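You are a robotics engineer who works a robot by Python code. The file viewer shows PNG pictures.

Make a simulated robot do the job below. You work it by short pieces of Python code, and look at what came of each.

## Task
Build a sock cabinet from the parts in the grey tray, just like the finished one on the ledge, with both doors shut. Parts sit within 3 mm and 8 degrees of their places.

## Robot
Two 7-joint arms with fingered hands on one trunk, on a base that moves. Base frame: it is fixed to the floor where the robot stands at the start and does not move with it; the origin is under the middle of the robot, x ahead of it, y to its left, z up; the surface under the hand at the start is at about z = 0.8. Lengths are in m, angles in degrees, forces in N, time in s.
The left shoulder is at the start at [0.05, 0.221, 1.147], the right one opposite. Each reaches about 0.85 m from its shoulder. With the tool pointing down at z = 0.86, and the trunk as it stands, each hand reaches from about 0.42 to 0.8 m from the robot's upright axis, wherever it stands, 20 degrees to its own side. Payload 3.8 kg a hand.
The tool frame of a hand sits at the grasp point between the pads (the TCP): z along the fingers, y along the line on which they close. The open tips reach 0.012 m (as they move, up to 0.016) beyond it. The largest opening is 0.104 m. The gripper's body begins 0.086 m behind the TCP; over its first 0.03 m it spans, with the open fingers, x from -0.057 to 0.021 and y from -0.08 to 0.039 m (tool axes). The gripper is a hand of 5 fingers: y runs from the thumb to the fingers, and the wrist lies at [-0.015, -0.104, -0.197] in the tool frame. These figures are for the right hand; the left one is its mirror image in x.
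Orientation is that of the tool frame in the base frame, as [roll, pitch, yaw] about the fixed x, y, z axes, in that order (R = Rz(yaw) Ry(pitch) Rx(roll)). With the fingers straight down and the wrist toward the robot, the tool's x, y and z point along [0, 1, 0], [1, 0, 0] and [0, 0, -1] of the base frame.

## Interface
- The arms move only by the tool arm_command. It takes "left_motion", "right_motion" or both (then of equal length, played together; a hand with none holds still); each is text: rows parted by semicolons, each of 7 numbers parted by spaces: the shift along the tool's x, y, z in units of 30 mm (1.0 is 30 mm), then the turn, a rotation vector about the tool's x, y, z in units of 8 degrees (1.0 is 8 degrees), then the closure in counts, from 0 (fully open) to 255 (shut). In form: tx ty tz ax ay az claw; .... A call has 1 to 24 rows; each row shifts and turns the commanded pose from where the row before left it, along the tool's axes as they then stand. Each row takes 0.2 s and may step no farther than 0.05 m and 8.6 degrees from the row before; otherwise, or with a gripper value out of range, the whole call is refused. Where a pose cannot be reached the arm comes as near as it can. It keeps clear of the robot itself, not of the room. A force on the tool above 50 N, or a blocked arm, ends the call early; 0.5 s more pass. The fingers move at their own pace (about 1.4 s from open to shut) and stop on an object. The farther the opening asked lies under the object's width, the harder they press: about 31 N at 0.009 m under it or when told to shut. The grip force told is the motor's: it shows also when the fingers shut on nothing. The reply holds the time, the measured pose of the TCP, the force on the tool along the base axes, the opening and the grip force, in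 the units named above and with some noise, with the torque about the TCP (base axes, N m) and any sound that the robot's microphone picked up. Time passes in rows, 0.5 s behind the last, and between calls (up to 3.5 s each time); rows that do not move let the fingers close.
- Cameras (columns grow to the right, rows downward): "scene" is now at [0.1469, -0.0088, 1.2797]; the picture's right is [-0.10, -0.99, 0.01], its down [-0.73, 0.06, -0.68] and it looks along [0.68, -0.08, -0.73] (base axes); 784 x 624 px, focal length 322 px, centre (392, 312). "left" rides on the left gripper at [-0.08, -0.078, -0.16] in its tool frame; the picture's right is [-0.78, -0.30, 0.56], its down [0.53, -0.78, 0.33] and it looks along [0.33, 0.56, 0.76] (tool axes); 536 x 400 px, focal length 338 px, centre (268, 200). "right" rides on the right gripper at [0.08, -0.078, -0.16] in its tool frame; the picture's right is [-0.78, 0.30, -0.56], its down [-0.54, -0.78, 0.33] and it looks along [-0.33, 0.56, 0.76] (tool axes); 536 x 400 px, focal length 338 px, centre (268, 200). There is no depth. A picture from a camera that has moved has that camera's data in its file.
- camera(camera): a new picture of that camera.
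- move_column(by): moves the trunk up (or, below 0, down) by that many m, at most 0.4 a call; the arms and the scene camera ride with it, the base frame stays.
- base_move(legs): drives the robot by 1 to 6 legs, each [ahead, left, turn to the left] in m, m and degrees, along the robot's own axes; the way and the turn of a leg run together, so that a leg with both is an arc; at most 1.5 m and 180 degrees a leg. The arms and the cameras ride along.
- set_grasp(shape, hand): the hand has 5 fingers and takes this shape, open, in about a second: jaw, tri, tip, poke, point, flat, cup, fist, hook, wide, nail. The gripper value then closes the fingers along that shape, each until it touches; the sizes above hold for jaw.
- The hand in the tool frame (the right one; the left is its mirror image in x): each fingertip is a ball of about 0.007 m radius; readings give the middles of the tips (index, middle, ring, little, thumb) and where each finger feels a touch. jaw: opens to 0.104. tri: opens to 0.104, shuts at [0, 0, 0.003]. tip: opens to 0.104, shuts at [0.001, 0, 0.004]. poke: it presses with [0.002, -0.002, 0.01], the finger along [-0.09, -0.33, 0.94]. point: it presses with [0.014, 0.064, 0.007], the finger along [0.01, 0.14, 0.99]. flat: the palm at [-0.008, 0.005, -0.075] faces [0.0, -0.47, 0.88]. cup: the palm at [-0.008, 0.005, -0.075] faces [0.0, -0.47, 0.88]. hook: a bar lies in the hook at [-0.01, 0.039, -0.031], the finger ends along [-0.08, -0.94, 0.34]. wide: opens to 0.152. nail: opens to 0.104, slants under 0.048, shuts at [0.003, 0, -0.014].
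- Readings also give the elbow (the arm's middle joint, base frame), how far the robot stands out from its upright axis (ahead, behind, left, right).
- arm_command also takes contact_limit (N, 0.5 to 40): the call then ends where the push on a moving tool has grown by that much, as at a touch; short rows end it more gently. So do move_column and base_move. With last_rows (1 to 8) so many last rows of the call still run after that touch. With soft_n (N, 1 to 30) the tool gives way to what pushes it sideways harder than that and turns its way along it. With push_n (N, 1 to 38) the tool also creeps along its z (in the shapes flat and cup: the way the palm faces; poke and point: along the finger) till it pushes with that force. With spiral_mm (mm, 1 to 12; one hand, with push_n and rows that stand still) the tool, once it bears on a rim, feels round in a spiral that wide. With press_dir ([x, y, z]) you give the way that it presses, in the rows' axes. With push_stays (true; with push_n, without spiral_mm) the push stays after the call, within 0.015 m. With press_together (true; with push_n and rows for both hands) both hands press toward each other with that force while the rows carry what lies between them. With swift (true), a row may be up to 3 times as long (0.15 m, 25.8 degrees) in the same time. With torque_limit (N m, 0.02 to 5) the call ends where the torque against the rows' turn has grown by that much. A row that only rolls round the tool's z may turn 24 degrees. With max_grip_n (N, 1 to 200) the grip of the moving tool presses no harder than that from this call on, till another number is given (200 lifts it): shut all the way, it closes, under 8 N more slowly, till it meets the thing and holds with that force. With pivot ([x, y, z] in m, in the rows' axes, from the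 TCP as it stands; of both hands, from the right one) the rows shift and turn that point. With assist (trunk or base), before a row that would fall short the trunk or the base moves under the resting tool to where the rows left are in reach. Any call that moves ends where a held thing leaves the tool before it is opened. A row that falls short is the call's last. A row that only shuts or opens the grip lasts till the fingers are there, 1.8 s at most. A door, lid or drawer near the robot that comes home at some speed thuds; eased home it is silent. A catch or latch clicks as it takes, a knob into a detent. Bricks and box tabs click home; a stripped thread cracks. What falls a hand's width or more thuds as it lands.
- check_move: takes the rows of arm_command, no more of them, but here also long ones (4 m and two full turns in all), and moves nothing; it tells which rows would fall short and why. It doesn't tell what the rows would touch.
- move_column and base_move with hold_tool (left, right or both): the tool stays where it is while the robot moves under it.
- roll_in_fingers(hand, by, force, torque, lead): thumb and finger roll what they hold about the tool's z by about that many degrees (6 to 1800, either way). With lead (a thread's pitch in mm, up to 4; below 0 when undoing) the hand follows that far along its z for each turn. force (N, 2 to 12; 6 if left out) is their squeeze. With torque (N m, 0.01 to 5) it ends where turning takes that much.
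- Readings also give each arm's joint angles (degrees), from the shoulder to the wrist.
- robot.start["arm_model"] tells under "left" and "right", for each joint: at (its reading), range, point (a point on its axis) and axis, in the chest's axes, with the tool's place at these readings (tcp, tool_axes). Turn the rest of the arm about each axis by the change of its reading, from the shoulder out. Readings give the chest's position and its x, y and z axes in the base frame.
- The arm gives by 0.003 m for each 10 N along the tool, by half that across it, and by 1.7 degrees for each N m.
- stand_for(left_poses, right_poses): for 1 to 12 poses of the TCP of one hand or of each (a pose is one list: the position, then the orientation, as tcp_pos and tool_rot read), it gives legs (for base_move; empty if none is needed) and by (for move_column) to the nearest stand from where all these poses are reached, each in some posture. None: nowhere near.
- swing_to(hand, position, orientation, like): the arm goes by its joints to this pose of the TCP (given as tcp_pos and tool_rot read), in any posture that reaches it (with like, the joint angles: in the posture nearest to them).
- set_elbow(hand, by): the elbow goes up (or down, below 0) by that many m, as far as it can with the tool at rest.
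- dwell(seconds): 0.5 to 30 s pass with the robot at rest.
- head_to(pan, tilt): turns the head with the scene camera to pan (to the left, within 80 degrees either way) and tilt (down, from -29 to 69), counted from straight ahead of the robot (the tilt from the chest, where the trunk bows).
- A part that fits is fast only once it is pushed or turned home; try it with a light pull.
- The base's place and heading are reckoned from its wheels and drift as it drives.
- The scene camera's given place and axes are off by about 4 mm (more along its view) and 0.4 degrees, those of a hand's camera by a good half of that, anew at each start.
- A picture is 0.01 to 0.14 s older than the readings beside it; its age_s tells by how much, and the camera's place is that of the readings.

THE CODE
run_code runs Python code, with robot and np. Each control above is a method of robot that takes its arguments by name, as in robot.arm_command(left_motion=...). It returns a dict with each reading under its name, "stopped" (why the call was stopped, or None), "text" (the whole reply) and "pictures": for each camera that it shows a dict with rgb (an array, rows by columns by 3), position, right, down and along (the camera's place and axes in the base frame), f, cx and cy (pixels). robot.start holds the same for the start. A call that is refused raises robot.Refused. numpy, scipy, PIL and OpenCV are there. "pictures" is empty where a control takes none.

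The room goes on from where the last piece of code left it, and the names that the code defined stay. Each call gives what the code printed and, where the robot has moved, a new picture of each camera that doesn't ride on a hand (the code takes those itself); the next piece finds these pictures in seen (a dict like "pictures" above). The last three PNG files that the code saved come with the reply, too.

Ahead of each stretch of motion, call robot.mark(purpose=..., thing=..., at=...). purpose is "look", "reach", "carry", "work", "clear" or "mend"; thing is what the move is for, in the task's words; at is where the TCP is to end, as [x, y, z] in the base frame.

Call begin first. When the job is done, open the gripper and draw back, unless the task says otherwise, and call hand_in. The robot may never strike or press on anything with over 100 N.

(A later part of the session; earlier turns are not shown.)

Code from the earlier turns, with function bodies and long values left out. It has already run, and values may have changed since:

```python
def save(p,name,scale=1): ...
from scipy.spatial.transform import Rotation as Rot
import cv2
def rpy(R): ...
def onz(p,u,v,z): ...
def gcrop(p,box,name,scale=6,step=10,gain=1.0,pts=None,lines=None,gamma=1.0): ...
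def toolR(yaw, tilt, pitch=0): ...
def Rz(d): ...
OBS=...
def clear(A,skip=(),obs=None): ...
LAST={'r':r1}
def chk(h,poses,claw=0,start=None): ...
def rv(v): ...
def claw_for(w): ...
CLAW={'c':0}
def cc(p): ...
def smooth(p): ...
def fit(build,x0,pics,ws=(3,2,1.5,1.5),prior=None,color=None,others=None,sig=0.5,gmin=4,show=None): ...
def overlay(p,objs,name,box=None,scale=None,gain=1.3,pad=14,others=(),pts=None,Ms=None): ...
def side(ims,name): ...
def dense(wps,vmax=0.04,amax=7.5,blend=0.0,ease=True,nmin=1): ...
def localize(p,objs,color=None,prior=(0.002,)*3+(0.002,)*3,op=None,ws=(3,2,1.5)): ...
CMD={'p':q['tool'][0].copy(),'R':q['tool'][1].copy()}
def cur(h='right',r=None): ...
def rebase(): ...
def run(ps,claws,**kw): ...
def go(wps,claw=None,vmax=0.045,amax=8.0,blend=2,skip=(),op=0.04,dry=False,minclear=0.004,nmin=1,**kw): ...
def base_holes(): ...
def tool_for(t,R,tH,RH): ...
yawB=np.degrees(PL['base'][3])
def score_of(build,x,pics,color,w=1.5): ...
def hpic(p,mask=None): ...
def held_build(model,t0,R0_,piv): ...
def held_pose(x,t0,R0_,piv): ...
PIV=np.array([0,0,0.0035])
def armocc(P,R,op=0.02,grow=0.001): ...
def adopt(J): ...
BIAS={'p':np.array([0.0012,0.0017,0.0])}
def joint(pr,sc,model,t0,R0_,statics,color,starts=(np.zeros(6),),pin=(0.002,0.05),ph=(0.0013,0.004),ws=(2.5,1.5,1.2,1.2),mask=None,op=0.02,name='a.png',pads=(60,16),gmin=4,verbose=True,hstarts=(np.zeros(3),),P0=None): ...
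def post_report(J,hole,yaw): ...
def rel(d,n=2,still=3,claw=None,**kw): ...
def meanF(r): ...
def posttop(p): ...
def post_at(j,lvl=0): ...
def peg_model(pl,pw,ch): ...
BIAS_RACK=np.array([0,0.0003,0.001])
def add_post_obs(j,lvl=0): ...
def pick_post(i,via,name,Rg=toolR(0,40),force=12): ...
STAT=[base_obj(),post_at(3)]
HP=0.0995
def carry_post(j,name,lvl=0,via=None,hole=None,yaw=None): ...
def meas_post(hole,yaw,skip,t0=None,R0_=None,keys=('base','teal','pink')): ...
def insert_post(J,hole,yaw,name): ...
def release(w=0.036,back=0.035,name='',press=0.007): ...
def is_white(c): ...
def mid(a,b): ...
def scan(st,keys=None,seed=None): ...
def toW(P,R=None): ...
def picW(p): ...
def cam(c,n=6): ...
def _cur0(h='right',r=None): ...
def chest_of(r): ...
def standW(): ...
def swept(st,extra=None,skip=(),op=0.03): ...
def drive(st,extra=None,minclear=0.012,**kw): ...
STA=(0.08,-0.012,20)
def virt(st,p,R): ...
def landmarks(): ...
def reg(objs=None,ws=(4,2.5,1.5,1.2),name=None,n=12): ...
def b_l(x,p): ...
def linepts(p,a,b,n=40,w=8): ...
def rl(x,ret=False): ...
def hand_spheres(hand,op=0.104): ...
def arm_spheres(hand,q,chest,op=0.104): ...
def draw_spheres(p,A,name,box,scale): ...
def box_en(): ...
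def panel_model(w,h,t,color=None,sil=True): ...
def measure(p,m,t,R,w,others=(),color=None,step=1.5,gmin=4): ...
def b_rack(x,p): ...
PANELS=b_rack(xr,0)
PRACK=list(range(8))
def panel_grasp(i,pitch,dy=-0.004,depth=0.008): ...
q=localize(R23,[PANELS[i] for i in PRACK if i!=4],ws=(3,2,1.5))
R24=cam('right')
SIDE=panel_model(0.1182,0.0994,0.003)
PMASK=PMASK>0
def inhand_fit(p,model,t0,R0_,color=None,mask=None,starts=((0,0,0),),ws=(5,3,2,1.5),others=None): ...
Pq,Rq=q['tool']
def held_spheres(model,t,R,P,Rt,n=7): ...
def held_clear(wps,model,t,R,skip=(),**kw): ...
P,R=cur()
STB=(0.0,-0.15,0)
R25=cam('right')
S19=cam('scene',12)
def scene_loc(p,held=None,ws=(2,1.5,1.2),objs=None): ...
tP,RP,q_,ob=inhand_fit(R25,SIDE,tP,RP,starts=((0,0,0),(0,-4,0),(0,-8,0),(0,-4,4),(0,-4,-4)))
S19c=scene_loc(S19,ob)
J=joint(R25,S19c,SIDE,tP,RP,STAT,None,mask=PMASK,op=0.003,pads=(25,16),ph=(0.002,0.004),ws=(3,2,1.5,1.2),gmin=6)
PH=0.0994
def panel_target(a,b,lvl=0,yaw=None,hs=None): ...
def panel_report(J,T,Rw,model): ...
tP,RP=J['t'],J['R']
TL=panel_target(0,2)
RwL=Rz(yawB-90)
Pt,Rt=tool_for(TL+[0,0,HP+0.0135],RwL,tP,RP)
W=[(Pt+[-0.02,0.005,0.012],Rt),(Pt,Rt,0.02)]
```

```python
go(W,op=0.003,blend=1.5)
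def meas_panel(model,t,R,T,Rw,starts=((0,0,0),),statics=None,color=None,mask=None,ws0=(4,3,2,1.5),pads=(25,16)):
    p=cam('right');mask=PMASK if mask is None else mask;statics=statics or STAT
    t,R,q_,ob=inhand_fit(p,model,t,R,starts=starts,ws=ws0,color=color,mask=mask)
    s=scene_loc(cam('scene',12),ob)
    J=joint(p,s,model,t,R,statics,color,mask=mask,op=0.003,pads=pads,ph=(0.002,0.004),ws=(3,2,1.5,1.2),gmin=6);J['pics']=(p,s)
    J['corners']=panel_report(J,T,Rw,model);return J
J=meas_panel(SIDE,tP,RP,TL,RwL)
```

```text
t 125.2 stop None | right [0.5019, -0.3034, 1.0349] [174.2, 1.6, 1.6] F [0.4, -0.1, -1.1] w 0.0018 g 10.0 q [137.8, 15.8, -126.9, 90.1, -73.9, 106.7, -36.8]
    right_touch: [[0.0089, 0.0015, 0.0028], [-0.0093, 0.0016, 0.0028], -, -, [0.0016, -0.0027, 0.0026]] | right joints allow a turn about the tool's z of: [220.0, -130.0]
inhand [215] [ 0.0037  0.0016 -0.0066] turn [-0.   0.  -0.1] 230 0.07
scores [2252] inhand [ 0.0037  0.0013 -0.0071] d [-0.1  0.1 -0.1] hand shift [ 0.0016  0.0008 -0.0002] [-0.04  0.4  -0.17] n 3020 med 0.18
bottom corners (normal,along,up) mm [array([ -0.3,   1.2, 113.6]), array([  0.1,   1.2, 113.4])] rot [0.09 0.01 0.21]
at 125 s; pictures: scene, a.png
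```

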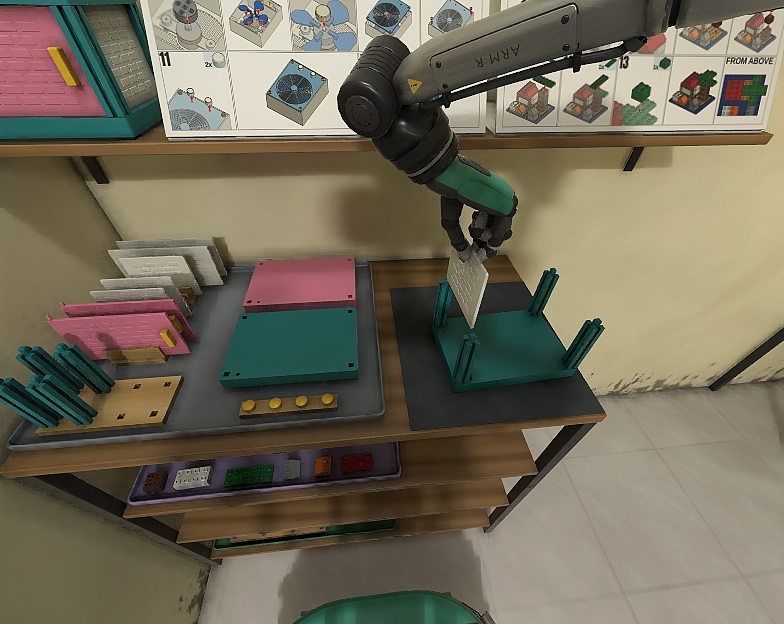

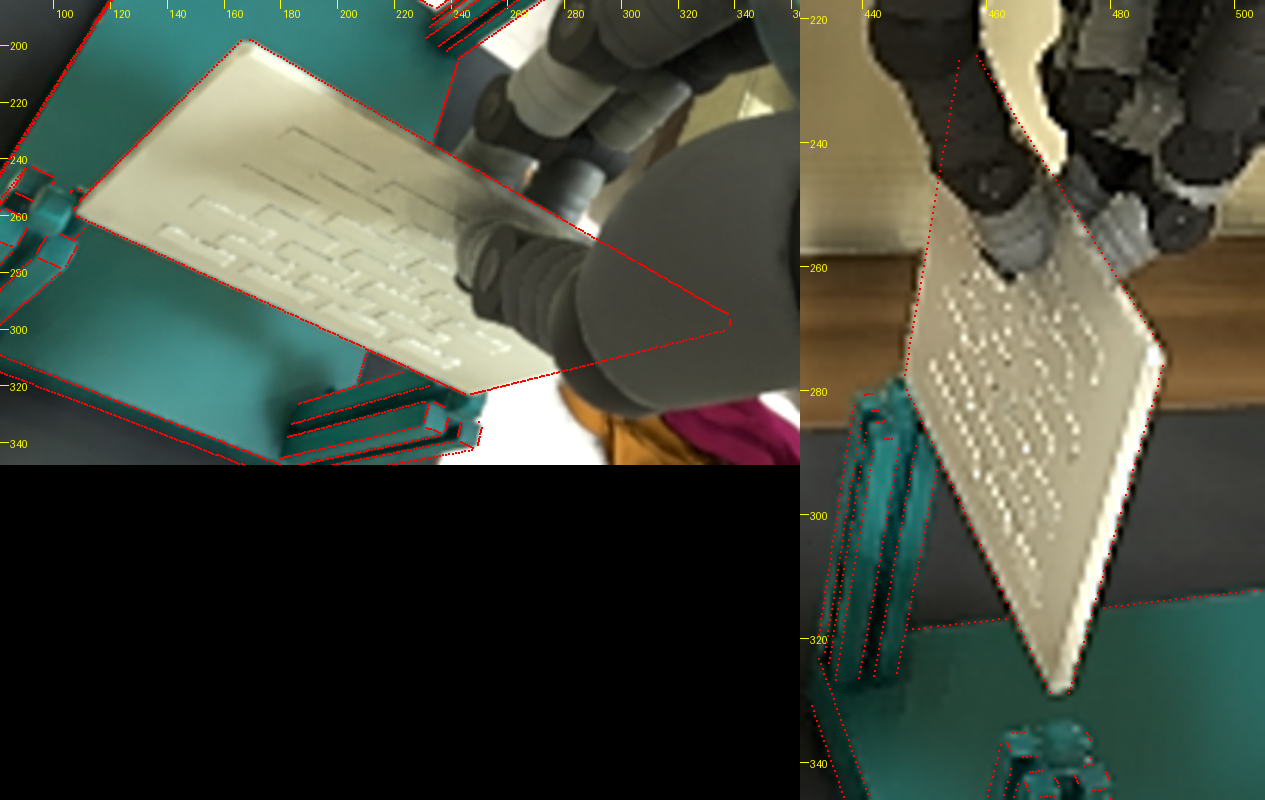

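```python
save(J['pics'][0],'b.png',1.5)
def lower_panel(J,T,Rw,h_to,lim=1.5,v=0.004,first=0.0115,off=(0,0,0)):
    adopt(J);Ph,Rt=tool_for(T+Rw@np.array(off,float),Rw,J['t'],J['R']);h0=cur()[0][2]-Ph[2]
    w=[cur()]+([(Ph+[0,0,min(h0,HP+first)],Rt,0.003)] if h0>HP else [(Ph+[0,0,h0-0.002],Rt,0.003)])+[(Ph+[0,0,h_to],Rt,v)]
    ps=dense(w,blend=0,ease=False,amax=1.5);z0=(LAST['r']['right_tcp_pos'][2]+_cur0()[0][2])/2
    r=run(ps,255,contact_limit=lim);z1=(r['right_tcp_pos'][2]+_cur0()[0][2])/2;print('height above home mm',round((h0+z1-z0)*1000,1));return h0+z1-z0
h=lower_panel(J,TL,RwL,HP-0.016)
J=meas_panel(SIDE,J['t'],J['R'],TL,RwL)
```

```text
t 127.1 stop None | right [0.4999, -0.3033, 1.0037] [174.2, 1.8, 1.3] F [-0.3, -0.9, -0.4] w 0.0003 g 10.1 q [135.0, 15.8, -127.9, 91.6, -75.0, 104.4, -34.0]
    right_touch: [[0.0088, 0.0007, 0.003], [-0.009, 0.0008, 0.0032], -, -, [0.0016, -0.0036, 0.0029]] | right joints allow a turn about the tool's z of: [220.0, -130.0]
height above home mm 83.1
inhand [194] [ 0.004   0.0005 -0.0076] turn [ 0.3 -1.6 -2.4] 219 0.07
scores [2166] inhand [ 0.0039  0.0005 -0.0076] d [ 0.   0.1 -0.1] hand shift [ 0.0013  0.0003 -0.0005] [-0.09  0.17  0.15] n 2963 med 0.21
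bottom corners (normal,along,up) mm [array([ 4.5, -0.7, 83.8]), array([-0.1, -0.7, 82.7])] rot [ 0.51 -1.51 -2.24]
at 127 s; pictures: scene, b.png, a.png
```

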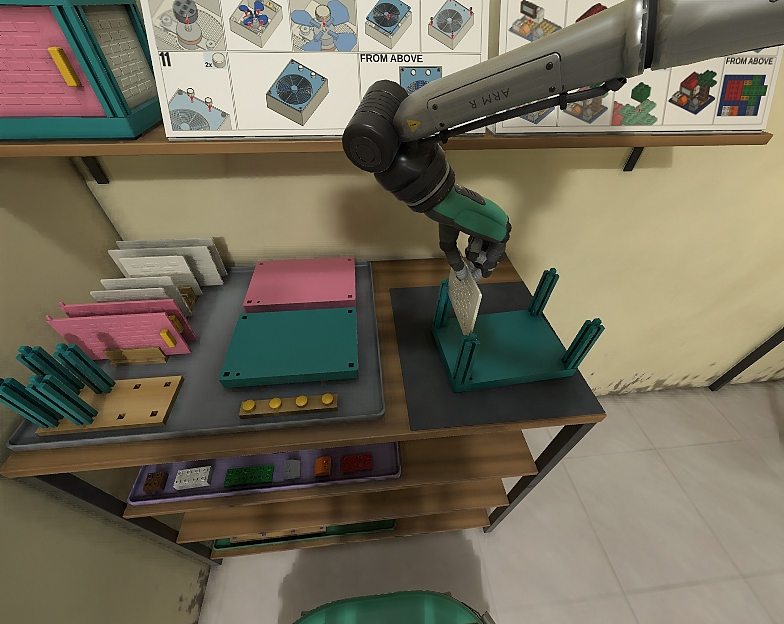

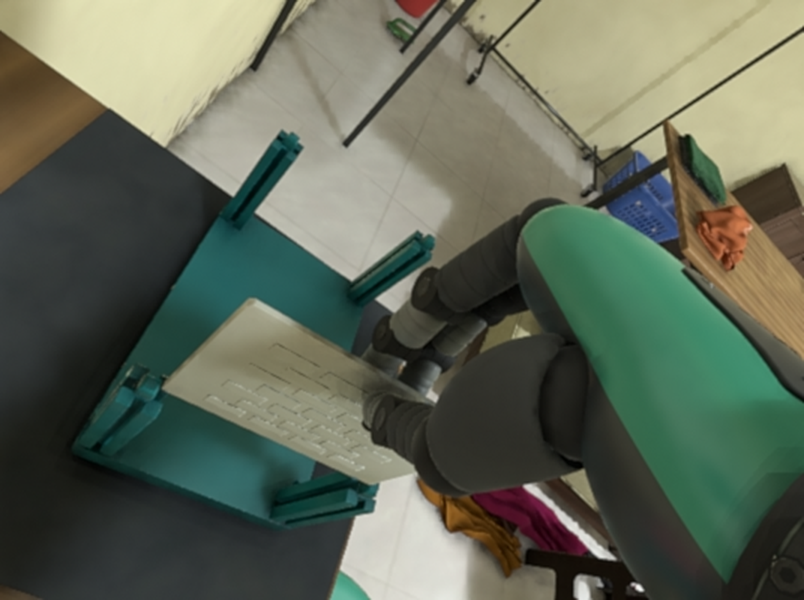

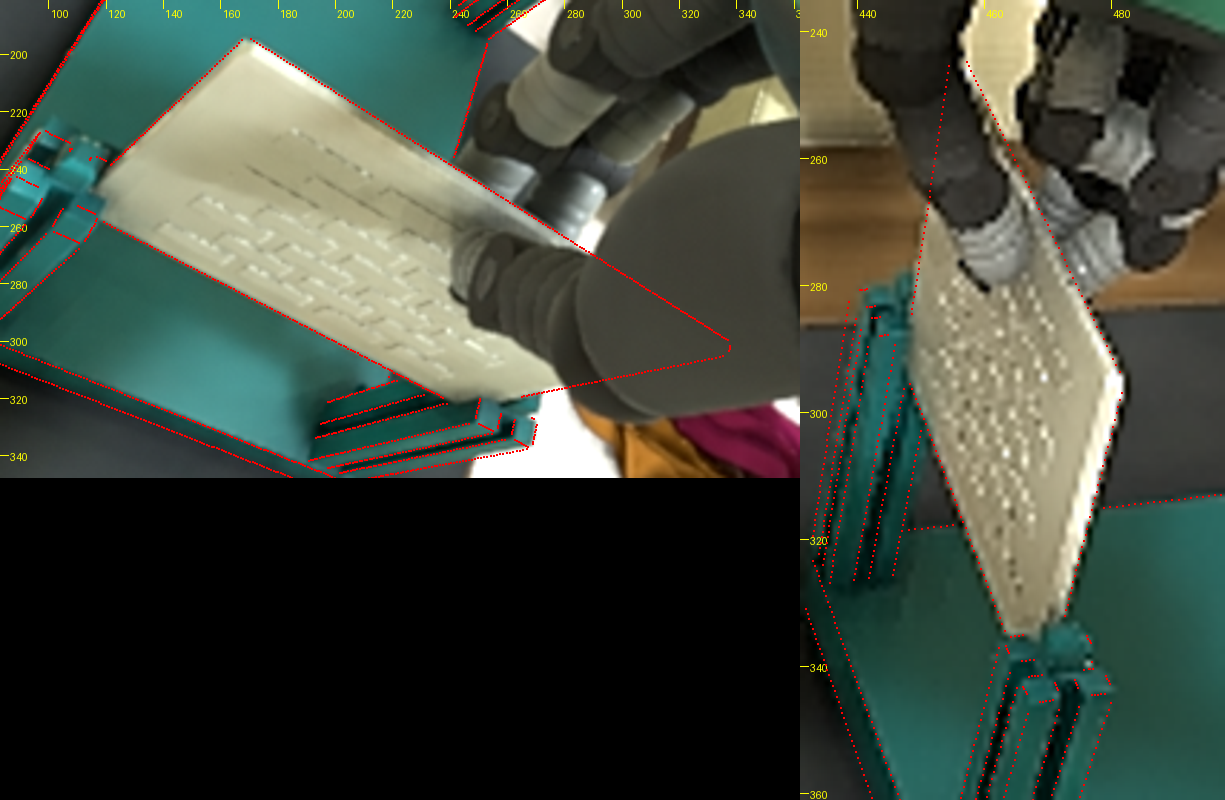

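```python
p=J['pics'][0]
for uv in((280,325),(340,385),(355,372),(400,385)): print('floor item',onz(cc(p),*uv,0.03))
h=lower_panel(J,TL,RwL,-0.004,lim=2.5,v=0.005)
p=cam('right');s=cam('scene',10);side([gcrop(p,(100,130,400,400),None,3,step=20),gcrop(s,(415,230,535,400),None,5,step=20,gain=1.2)],'a.png')
```

```text
floor item [-0.2127 -0.7243  0.03  ]
floor item [-0.5862 -0.6254  0.03  ]
floor item [-0.6711 -0.7085  0.03  ]
floor item [-0.9965 -0.765   0.03  ]
t 131.6 stop stopped in row 19 (right hand): the force on the tool changed by as much as was asked; the commanded pose now lies on the row's line, as far along as the tool got | right [0.5021, -0.304, 0.9212] [175.4, 2.5, 3.3] F [0.0, 0.1, -0.6] w 0.0004 g 10.1 q [127.7, 14.8, -131.5, 92.8, -79.3, 96.1, -30.6]
    right_touch: [[0.0084, 0.0009, 0.003], [-0.0095, 0.0011, 0.0029], -, -, [0.0007, -0.003, 0.0031]] | right joints allow a turn about the tool's z of: [220.0, -130.0] | stopped in row 19 (right hand): the force on the tool changed by as much as was asked; the commanded pose now lies on the row's line, as far along as the tool got
height above home mm 0.6
at 132 s; pictures: scene, a.png
```

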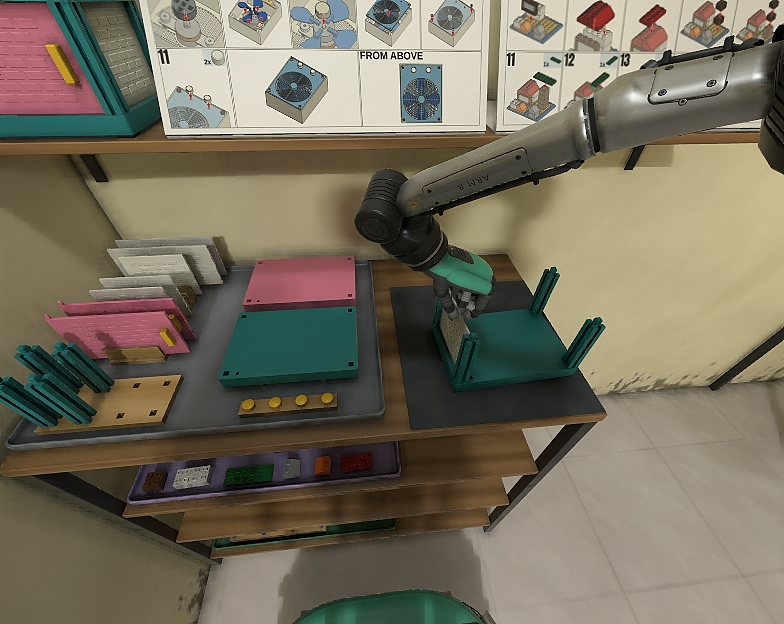

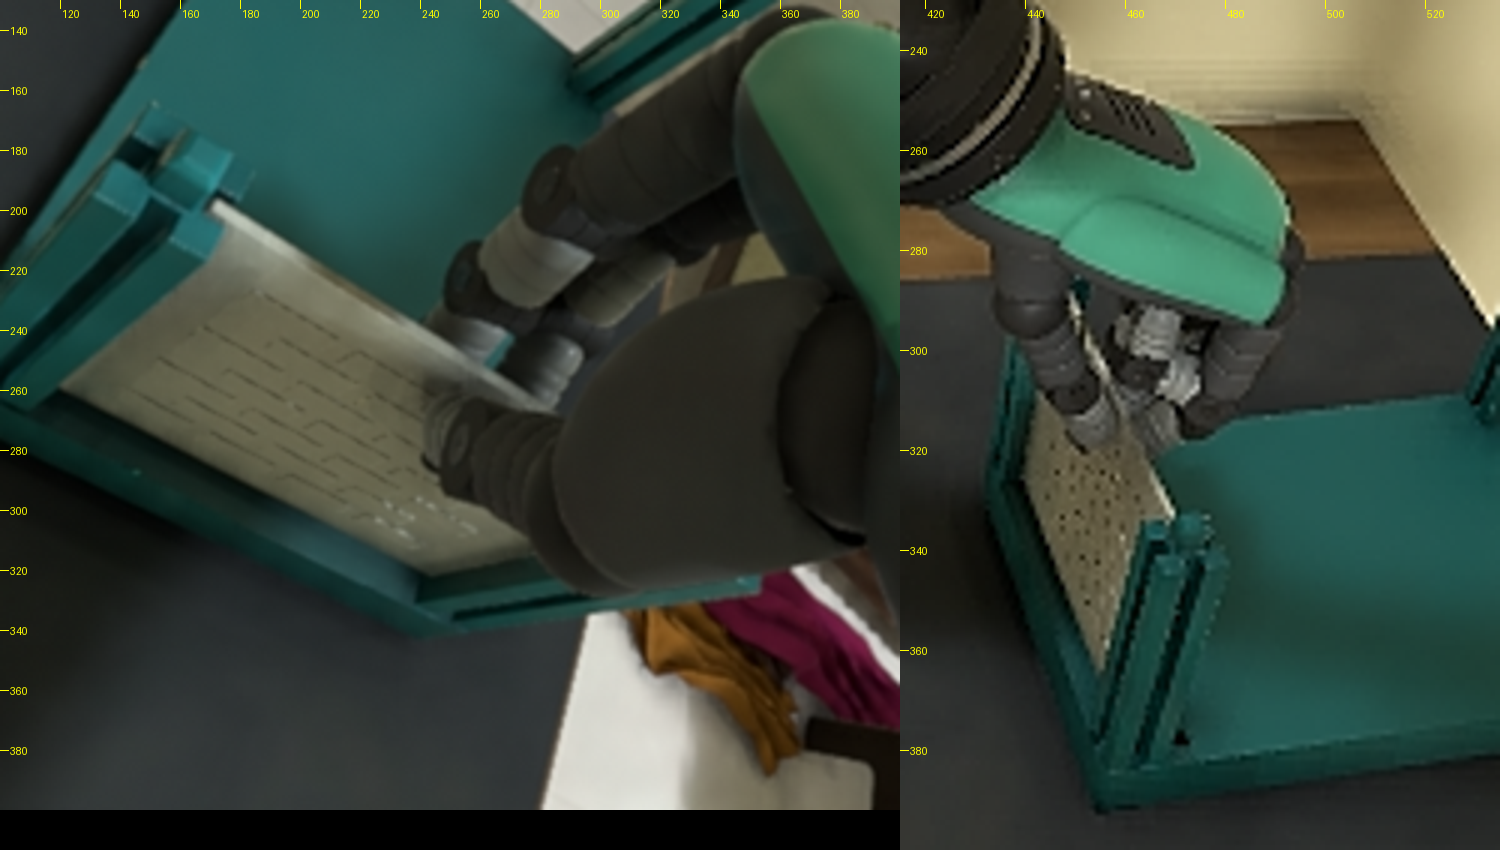

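```python
def ride(st,P,R):
    """pose to take now so that the hand is at (P,R) once the base is at st"""
    return virt(st,P,R)
def add_box(name,model,T,Rw):
    c,h=model['boxes'][0];X=np.array([T+Rw@(np.array(c)+np.array(h)*[a,b,d]) for a in(-1,1) for b in(-1,1) for d in(-1,1)]);OBS[name]=(X.min(0),X.max(0))
def let_go(name,w=0.014,up=0.03):
    P,R=cur();robot.mark(purpose="clear",thing=name,at=[float(v) for v in P+[0,0,up]])
    run([(P,R)],claw_for(w));rebase();P,R=cur();return [(P+[0,0,up],R,0.02)]
out=let_go("first side panel")
STAT.append((dict(SIDE,color=None),TL,RwL))
g,Rg=panel_grasp(5,15)
robot.mark(purpose="reach",thing="second side panel in the grey tray",at=[float(v) for v in g])
go(out+[ride(STA,[0.57,0.17,0.975],Rg)],claw=claw_for(0.014),op=0.014,blend=1.5);add_box('sideL0',SIDE,TL,RwL)
drive(STA);reg()
def to_pregrasp(i,pitch,dy=-0.004,h=0.024,via=None,w=0.011,objs=None):
    g,Rg=panel_grasp(i,pitch,dy);CMD['p']=CMD['p']+BIAS_RACK*0.5
    go((via or [(g+[-0.05,-0.01,0.036],Rg)])+[(g+[0,0,h],Rg,0.02)],claw=claw_for(w),op=0.012,skip=('rack',),blend=1.5)
    p=cam('right');objs=objs or [PANELS[k] for k in PRACK]
    q=localize(p,objs,ws=(4,2.5,1.5));print('pre',((q['tool'][0]-g)*1000).round(1),q['dx'],q['info']['med'],[p['read']['right_fingertips'][j] for j in(0,1,4)])
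    overlay(q,objs,'a.png',box=(0,0,536,400),scale=2.2,gain=1);CMD['p'],CMD['R']=q['tool'][0].copy(),q['tool'][1].copy();return g,Rg,q
g,Rg,q=to_pregrasp(5,15,h=0.022)
```

```text
t 133.1 stop None | right [0.502, -0.304, 0.921] [175.4, 2.5, 3.3] F [-0.4, -0.4, -0.3] w 0.0124 g 0.2 q [127.7, 14.8, -131.5, 92.8, -79.3, 96.1, -30.7]
    right_mean force: [0.05, -0.04, 0.22] | right joints allow a turn about the tool's z of: [220.0, -130.0]
t 136.0 stop None | right [0.5227, -0.1443, 0.9757] [165.2, -0.2, 70.0] F [0.5, 0.3, 0.4] w 0.0128 g 0.1 q [125.9, 12.4, -116.3, 107.7, -117.8, 84.7, -61.5]
    right joints allow a turn about the tool's z of: [270.0, -80.0]
swept {'wallL': 0.044, 'posts': 0.058, 'rack': 0.043}
t 137.9 stop None | right [0.5667, 0.1731, 0.9729] [165.2, 0.0, 90.5] F [-0.8, 0.3, -0.6] w 0.0128 g 0.0 q [125.9, 12.3, -116.5, 107.8, -118.0, 84.8, -61.4]
stand [ 0.0835 -0.0136 20.3398] [0.564, 0.387, 0.315, 0.321]
reg shift mm [-0.   0.7] deg -0.05 n 1577 med 0.16 ODO [-0.0004  0.0016 -0.0072]
t 139.8 stop None | right [0.7064, 0.2412, 0.9312] [165.2, 0.0, 90.5] F [0.5, -0.8, -0.5] w 0.0112 g 0.1 q [110.4, 1.0, -117.1, 66.3, -122.4, 69.8, -81.5]
    right joints allow a turn about the tool's z of: [40.0, -60.0]
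pre [-0.3 -1.7 21.3] [-0.0003 -0.0005 -0.0018 -0.0009 -0.0029 -0.0026] 0.15 [[0.009, 0.0133, 0.0039], [-0.0087, 0.013, 0.0031], [0.0009, -0.0142, 0.0034]]
at 140 s; pictures: scene, a.png
```

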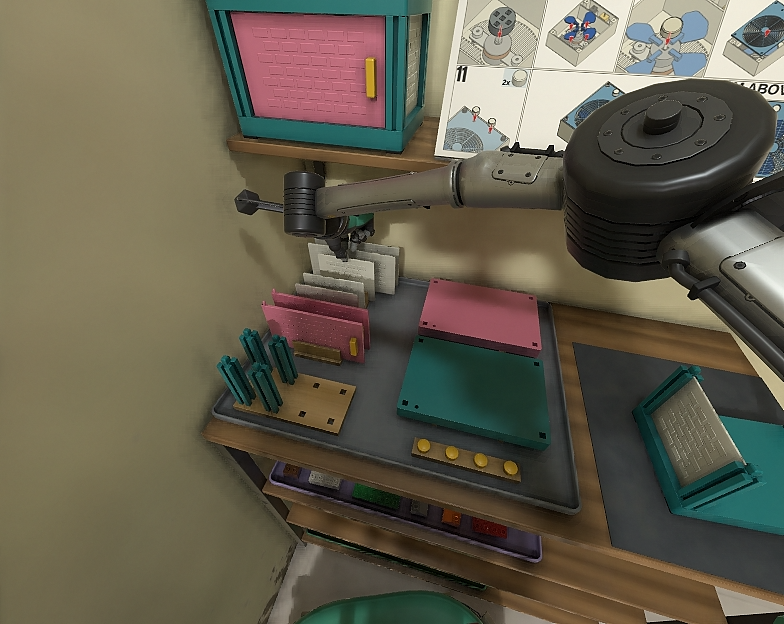

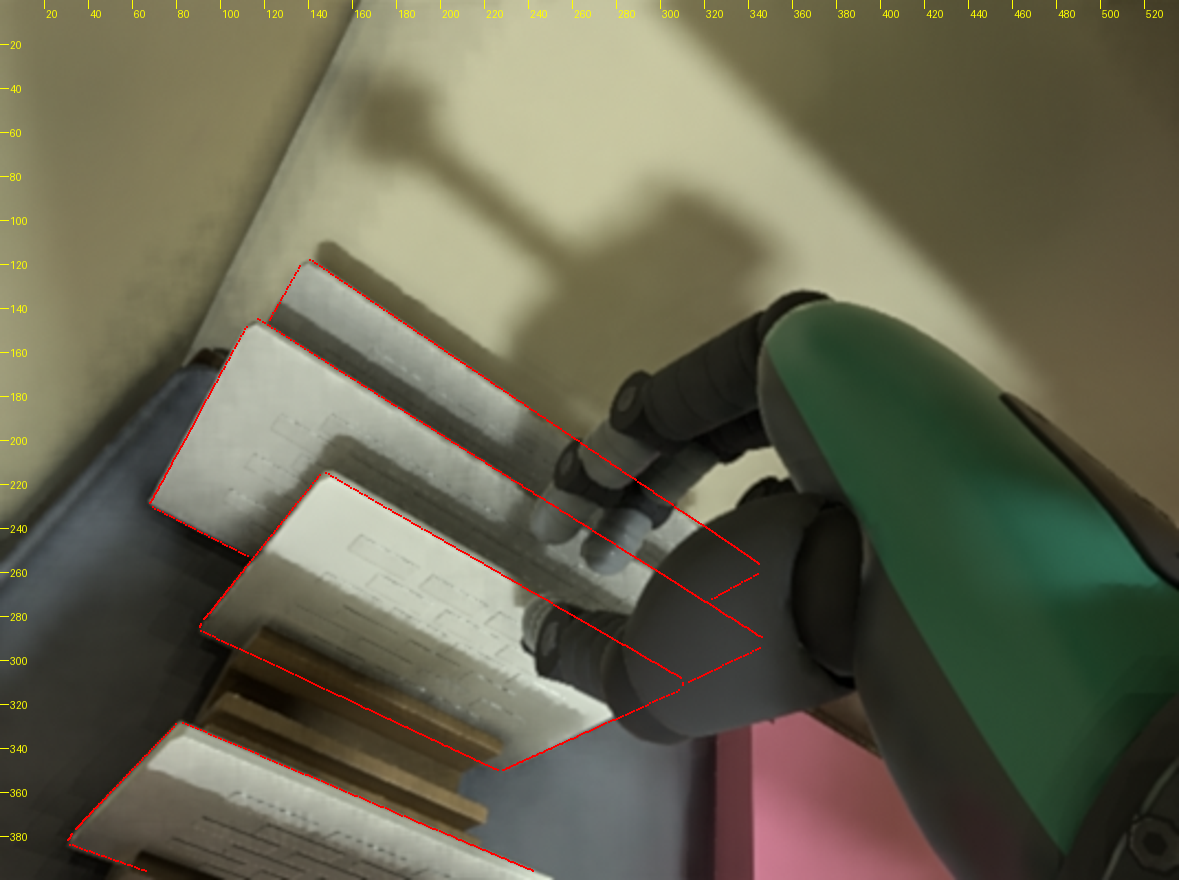

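```python
def pinch(g,Rg,deeper=0.004,force=10):
    g2=g+Rg@[0,0.0005,0]-[0,0,deeper];h0=cur()[0][2]-g2[2]
    r=run(dense([cur(),(g2+[0,0,h0-0.005],Rg,0.006),(g2,Rg,0.005)],blend=0,ease=False),CLAW['c'],contact_limit=2.5)
    assert r['stopped'] is None
    r=run([(g2,Rg)]*3,255,max_grip_n=force);print([r['right_fingertips'][j] for j in(0,1,4)]);return r
pinch(g,Rg);PRACK.remove(5)
P,R=cur();tP=R.T@(PANELS[5][1]-P);RP=R.T
robot.mark(purpose="carry",thing="second side panel to the right side of the cabinet",at=[0.519,-0.502,0.922])
W=[(P+[0,0,0.02],R,0.01),(P+[-0.012,-0.004,0.038],R,0.012)]
go(W,op=0.003,skip=('rack',),blend=1,dry=True)
go(W,op=0.003,skip=('rack',),blend=1)
R26=cam('right');print([LAST['r']['right_fingertips'][j] for j in(0,1,4)])
tP,RP,q_,ob=inhand_fit(R26,SIDE,tP,RP,starts=((0,0,0),(0,-4,0),(0,-8,0),(0,-12,0),(0,-16,0),(0,-8,4),(0,-8,-4)));overlay(q_,ob,'a.png',gain=1.2,pad=40)
```

```text
t 141.3 stop None | right [0.7077, 0.2427, 0.9061] [165.1, -0.1, 90.5] F [0.5, 0.0, -0.3] w 0.0112 g 0.0 q [107.8, -0.1, -118.5, 64.4, -124.0, 68.4, -80.0]
    right joints allow a turn about the tool's z of: [40.0, -60.0]
t 142.6 stop None | right [0.7084, 0.2419, 0.9064] [165.2, -0.1, 90.5] F [-0.2, 0.0, -0.6] w 0.0006 g 10.0 q [107.8, -0.1, -118.5, 64.4, -124.0, 68.4, -80.0]
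    right_mean force: [0.11, -0.21, 0.27] | right_touch: [[0.0081, 0.0012, 0.0032], [-0.0081, 0.0024, 0.0022], -, -, [0.0003, -0.0034, 0.004]] | right joints allow a turn about the tool's z of: [40.0, -60.0]
[[0.0081, 0.0064, 0.0035], [-0.0076, 0.0055, 0.0039], [0.0001, -0.0081, 0.0024]]
rows 5 ({'wallL': 0.012, 'ledge': 0.021, 'poster': 0.038}, 'err', np.float64(0.0), 'margin', 23, array([ 112.,    2., -116.,   70., -122.,   72.,  -81.])) every row is in reach
t 144.0 stop None | right [0.6948, 0.2378, 0.945] [165.1, -0.1, 90.5] F [0.6, 0.3, 0.8] w 0.0006 g 9.6 q [112.5, 2.3, -116.4, 70.0, -121.9, 71.8, -80.5]
    right_touch: [[0.0078, 0.0009, 0.0029], [-0.0085, 0.0015, 0.0015], -, -, [-0.0008, -0.0035, 0.0039]] | right joints allow a turn about the tool's z of: [40.0, -70.0]
[[0.0081, 0.0064, 0.0035], [-0.0089, 0.0056, 0.0035], [0.0001, -0.0081, 0.0024]]
inhand [222, 179, 152, 121, 102, 100, 99] [ 0.0027  0.0019 -0.0093] turn [ 0.4 -2.9  0.9] 248 0.14
at 144 s; pictures: scene, a.png
```

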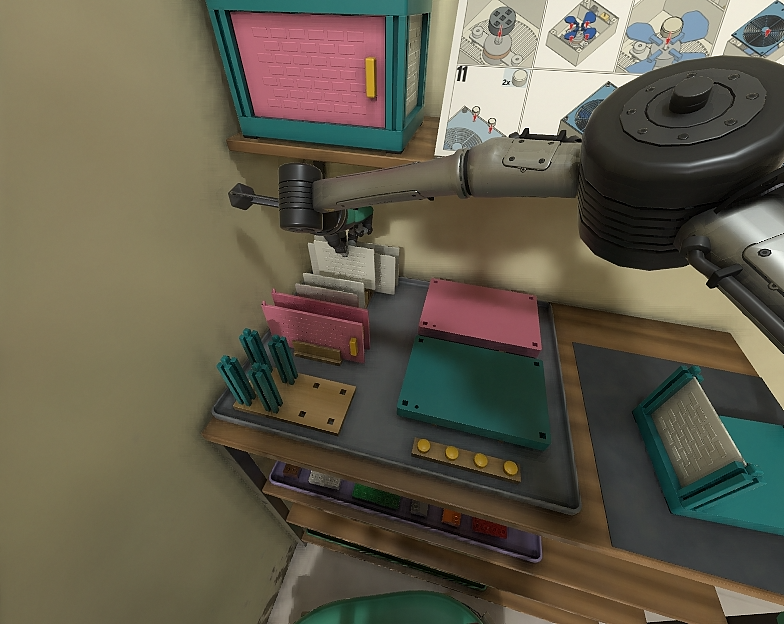

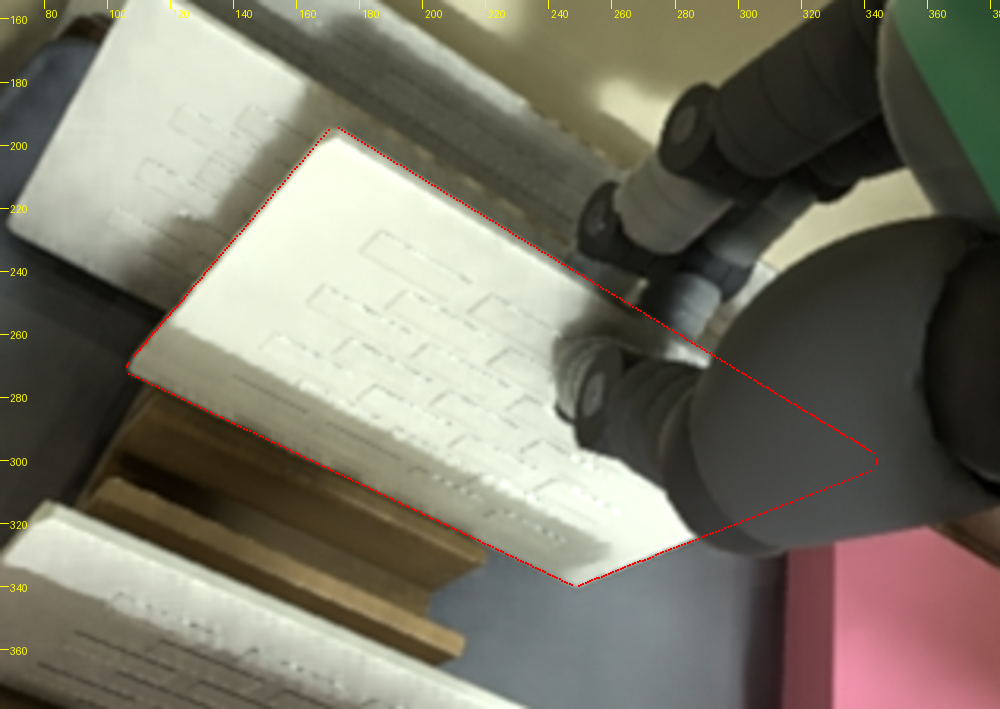

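```python
P,R=cur()
W=[(P+[-0.008,-0.17,0.003],R,0.035),(P+[-0.10,-0.19,0.02],R),([0.52,-0.02,1.055],toolR(-30,0,12))]
print(held_clear(W,SIDE,tP,RP))
go(W,op=0.003,blend=1.5)
drive(STB,extra=held_spheres(SIDE,tP,RP,*cur()),minclear=0.008);reg()
tP,RP,q_,ob=inhand_fit(cam('right'),SIDE,tP,RP,starts=((0,0,0),(0,-4,0),(0,-4,3),(0,0,-3)))
TR=panel_target(1,3)
Pt,Rt=tool_for(TR+[0,0,HP+0.0145],RwL,tP,RP);print(Pt,rpy(Rt));Pt=Pt-BIAS['p']
W=[(Pt+[-0.02,0.02,0.012],Rt),(Pt,Rt,0.02)]
print(held_clear(W,SIDE,tP,RP));print(chk('right',[(Pt,Rt),(Pt-[0,0,0.06],Rt),(Pt-[0,0,0.113],Rt)],255))
go(W,op=0.003,blend=1.5)
J=meas_panel(SIDE,tP,RP,TR,RwL)
```

```text
{'plates': 0.013}
t 147.1 stop None | right [0.5206, -0.0174, 1.057] [167.8, 0.1, 60.7] F [0.5, -0.3, 0.5] w 0.0006 g 10.2 q [144.6, 35.1, -115.5, 130.5, -93.9, 105.2, -47.3]
    right_touch: [[0.0078, 0.0018, 0.0031], [-0.0091, 0.0018, 0.002], -, -, [0.0, -0.004, 0.0032]] | right joints allow a turn about the tool's z of: [230.0, -100.0]
swept {'wallL': 0.045, 'post0_0': 0.027, 'sideL0': 0.041}
t 148.9 stop None | right [0.4127, -0.3046, 1.0562] [167.9, 0.3, 40.3] F [-0.1, 0.2, -0.2] w 0.0006 g 9.5 q [144.6, 35.0, -115.4, 130.6, -93.8, 105.3, -47.2]
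    right_touch: [[0.0081, 0.0009, 0.0034], [-0.0098, 0.002, 0.0029], -, -, [0.0002, -0.0028, 0.0031]]
stand [-0.0064 -0.149  -0.0151] [0.442, 0.389, 0.315, 0.428]
reg shift mm [-1.2 -0.6] deg 0.1 n 1522 med 0.17 ODO [-0.0018  0.001  -0.0055]
inhand [196, 195, 114, 85] [ 0.0025  0.0034 -0.0066] turn [-0.4 -0.5  0.3] 242 0.22
[ 0.5163 -0.5005  1.0353] [168.3677   0.0176   2.915 ]
{'post3_0': 0.004, 'post1_0': 0.004, 'post0_0': 0.023}
every row is in reach
t 150.9 stop None | right [0.5184, -0.4997, 1.0355] [168.4, 0.0, 3.2] F [0.4, 0.1, 0.3] w 0.0 g 10.0 q [140.3, 42.5, -134.3, 99.0, -99.6, 105.4, -52.0]
    right_touch: [[0.009, 0.0009, 0.0028], [-0.0086, 0.0012, 0.0034], -, -, [0.0005, -0.0036, 0.004]] | right joints allow a turn about the tool's z of: [70.0, -100.0]
inhand [73] [ 0.0017  0.0033 -0.007 ] turn [ 1.  -2.2 -0.5] 103 0.22
scores [1570] inhand [ 0.002   0.0021 -0.0094] d [-0.3  0.1 -0.2] hand shift [ 0.0006  0.0006 -0.0008] [0.01 0.08 0.15] n 2168 med 0.2
bottom corners (normal,along,up) mm [array([  3.6,  -0.2, 117.7]), array([  3.2,  -0.2, 115.7])] rot [ 0.96 -2.55 -0.21]
at 151 s; pictures: scene, a.png
```

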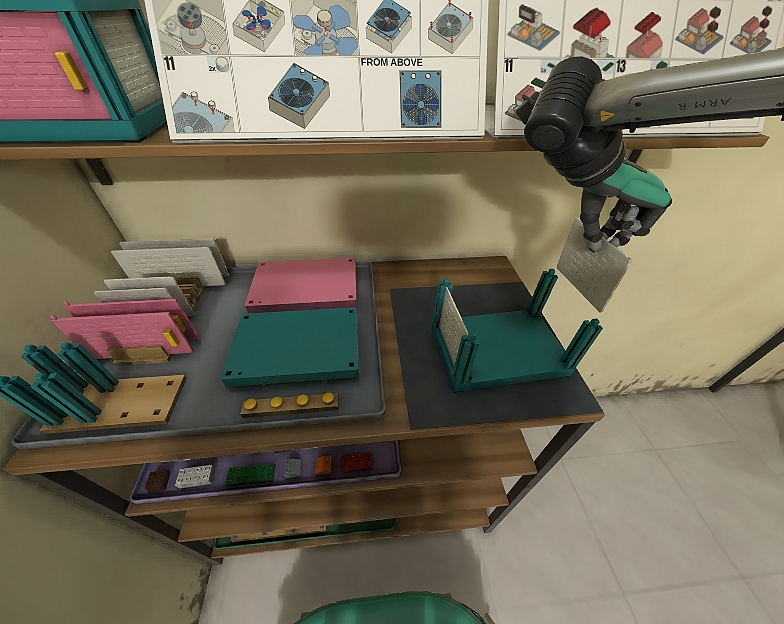

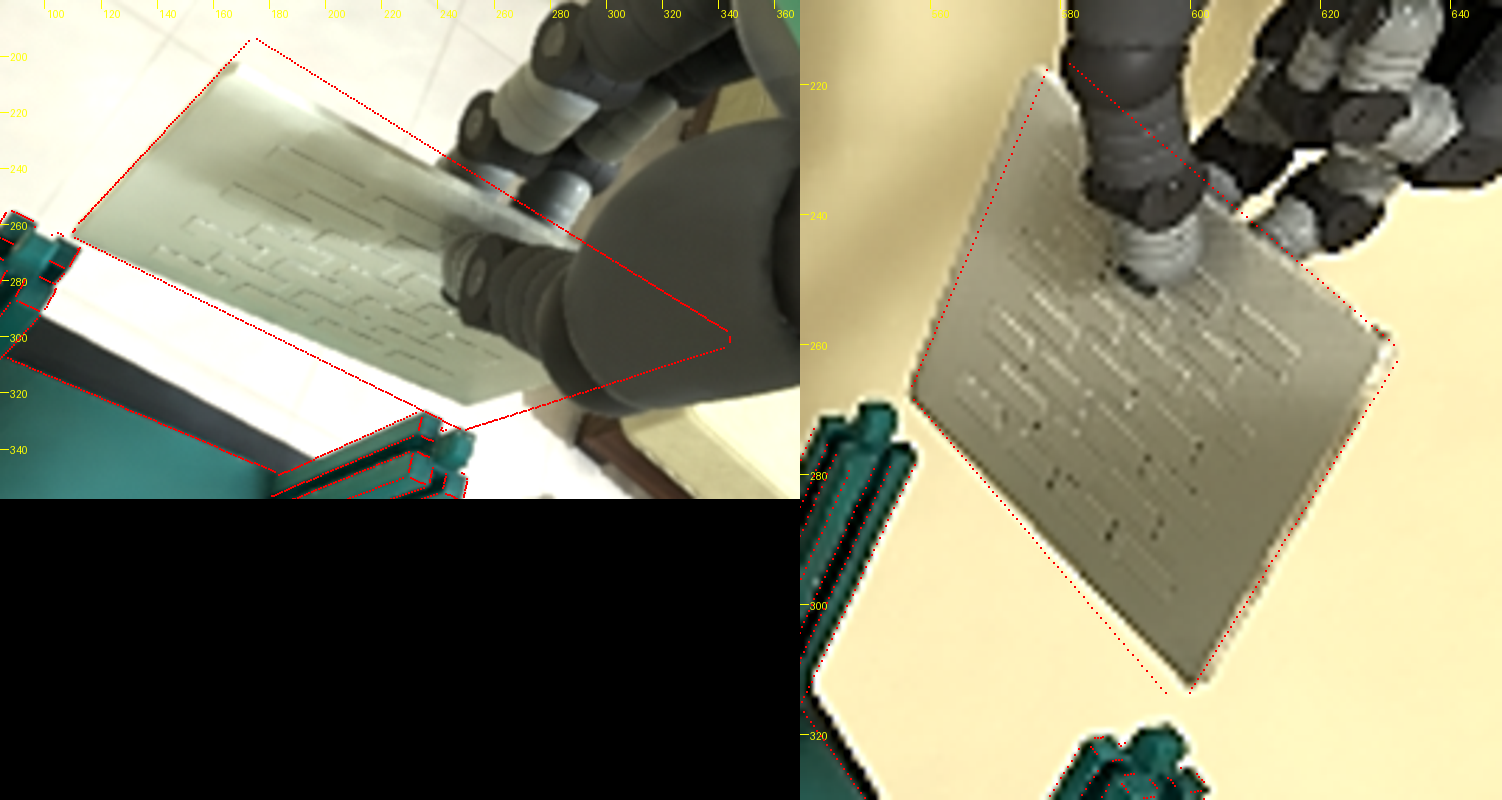

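```python
GRID=[(0,a,b) for a in(0,-3.5,-7,3.5) for b in(0,4,-4)]
J=meas_panel(SIDE,tP,RP,TR,RwL,starts=GRID,ws0=(6,4,2,1.5))
```

```text
inhand [198, 198, 198, 198, 198, 95, 87, 86, 72, 70, 66, 56] [ 0.0029  0.0012 -0.0068] turn [ 0.2 -5.2  2.7] 218 0.08
scores [1742] inhand [ 0.003   0.0001 -0.0089] d [-0.3  0.2 -0.1] hand shift [ 0.0008  0.0008 -0.0007] [-0.03  0.14  0.15] n 2330 med 0.19
bottom corners (normal,along,up) mm [array([  3.6,  -0. , 116.4]), array([  9.8,   0.1, 116.2])] rot [ 0.22 -5.59  2.99]
at 151 s; pictures: a.png
```

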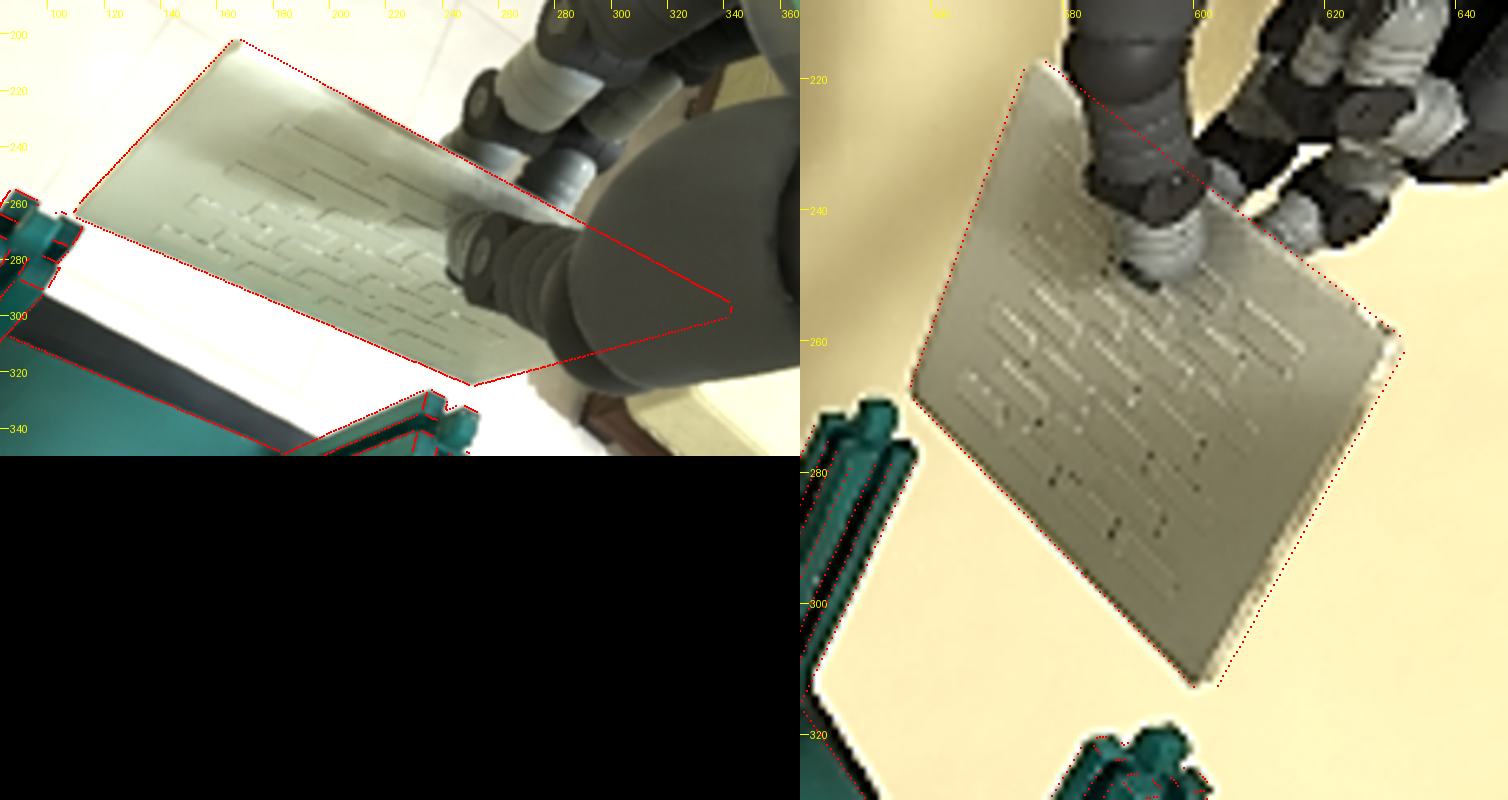

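```python
def align_panel(J,T,Rw,h):
    adopt(J);Ph,Rt=tool_for(T,Rw,J['t'],J['R']);h0=cur()[0][2]-Ph[2]
    w=[cur(),(Ph+[0,0,max(h,min(h0,HP+0.013))],Rt,0.005)]+([(Ph+[0,0,h],Rt,0.005)] if h<HP+0.012 else [])
    return run(dense(w,blend=0,ease=False,amax=2.5),255)
align_panel(J,TR,RwL,HP+0.0115)
J=meas_panel(SIDE,J['t'],J['R'],TR,RwL,starts=GRID[:6],ws0=(6,4,2,1.5))
```

```text
t 151.7 stop None | right [0.5192, -0.5027, 1.0305] [174.2, 0.6, 0.2] F [-0.5, 0.9, 0.0] w 0.0 g 9.9 q [139.2, 44.3, -132.7, 96.0, -96.0, 104.5, -52.7]
    right_touch: [[0.0087, -0.0006, 0.0029], [-0.01, 0.0027, 0.0029], -, -, [0.0008, -0.0021, 0.0038]] | right joints allow a turn about the tool's z of: [70.0, -100.0]
inhand [180, 180, 180, 90, 90, 84] [ 0.0026  0.0008 -0.0078] turn [ 0.9  0.4 -0. ] 219 0.13
scores [1710] inhand [ 0.0028 -0.0004 -0.0102] d [-0.4  0.   0.1] hand shift [ 0.0003  0.0007 -0.001 ] [-0.09  0.06  0.03] n 2240 med 0.18
bottom corners (normal,along,up) mm [array([ -0.4,   1.8, 112.5]), array([ -0.9,   1.8, 110.5])] rot [ 0.98  0.11 -0.27]
at 152 s; pictures: scene, a.png
```

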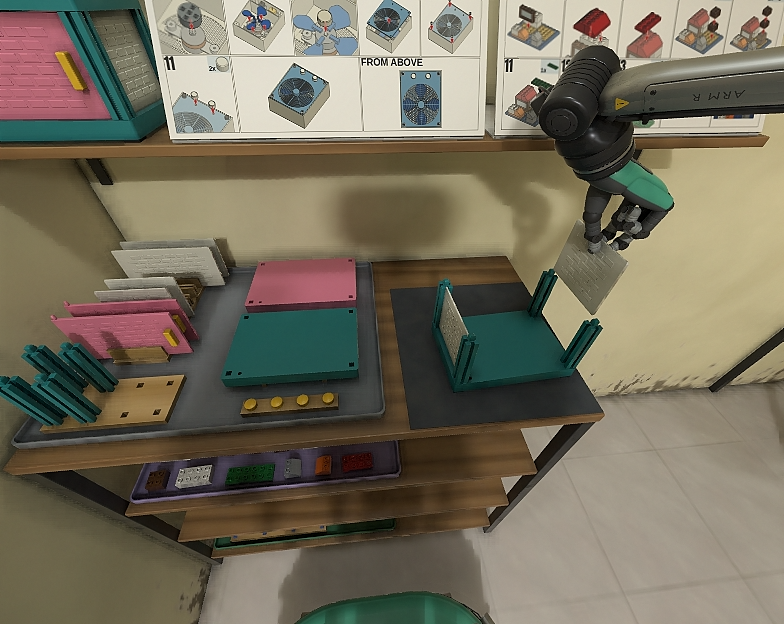

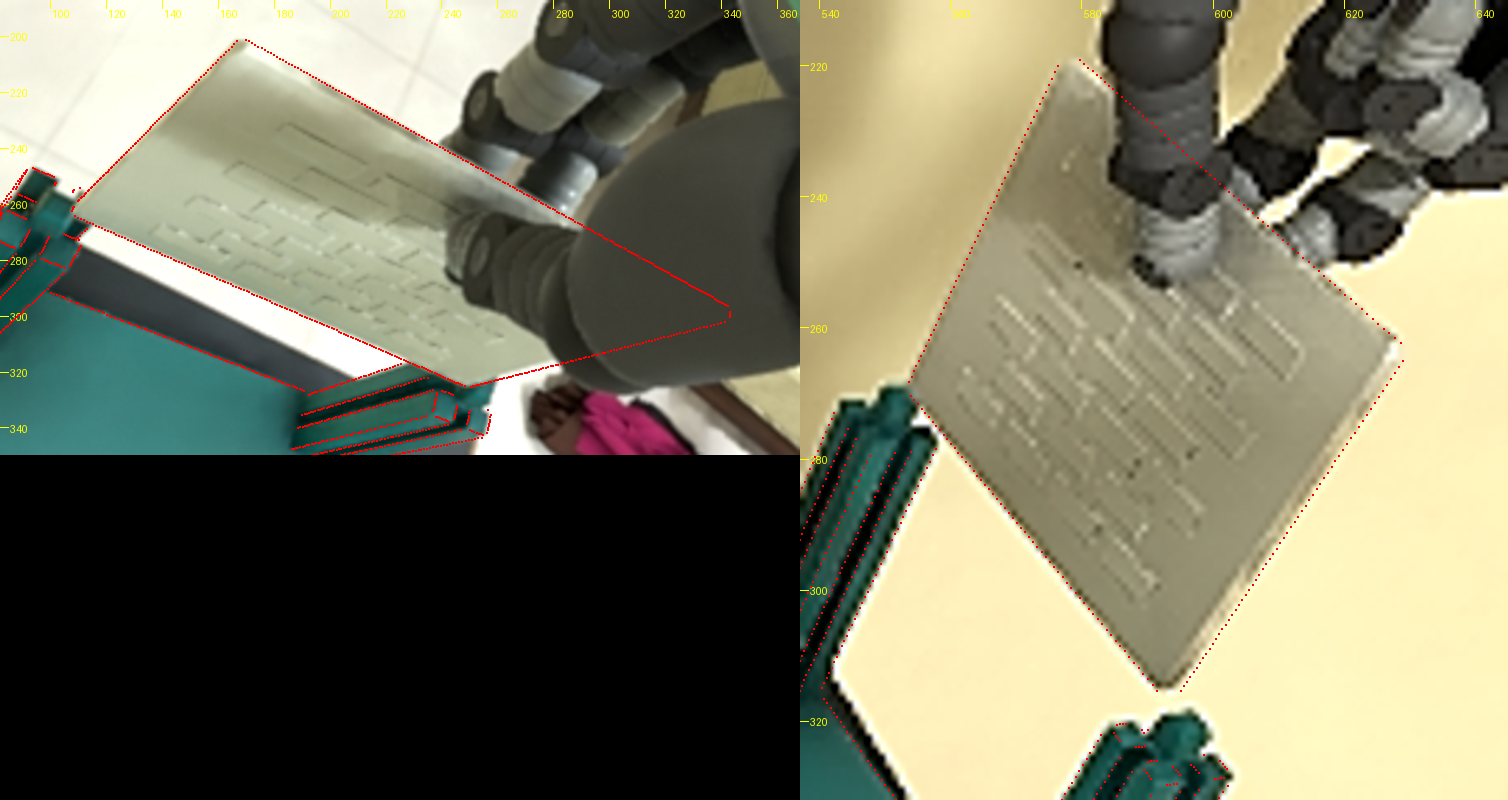

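```python
h=lower_panel(J,TR,RwL,HP-0.016)
J=meas_panel(SIDE,J['t'],J['R'],TR,RwL,starts=GRID[:6],ws0=(6,4,2,1.5))
```

```text
t 154.3 stop None | right [0.5196, -0.5042, 1.0022] [174.0, 1.2, 0.4] F [0.3, 0.4, -0.5] w 0.0003 g 9.6 q [136.4, 44.5, -133.5, 96.6, -97.3, 102.6, -51.2]
    right_touch: [[0.0083, 0.0005, 0.0035], [-0.0103, 0.0026, 0.0015], -, -, [0.0004, -0.0023, 0.0031]] | right joints allow a turn about the tool's z of: [80.0, -100.0]
height above home mm 83.8
inhand [174, 174, 174, 174, 87, 58] [ 0.0021  0.     -0.0094] turn [ 1.  -0.4 -0. ] 213 0.13
scores [1640] inhand [ 0.0024 -0.001  -0.0114] d [-0.3 -0.4  0.2] hand shift [-0.0011  0.0012 -0.0015] [-0.31 -0.32  0.09] n 2205 med 0.2
bottom corners (normal,along,up) mm [array([ 0.9,  0.1, 86. ]), array([ 0.4,  0.1, 83.3])] rot [ 1.3  -0.91 -0.23]
at 154 s; pictures: scene, a.png
```

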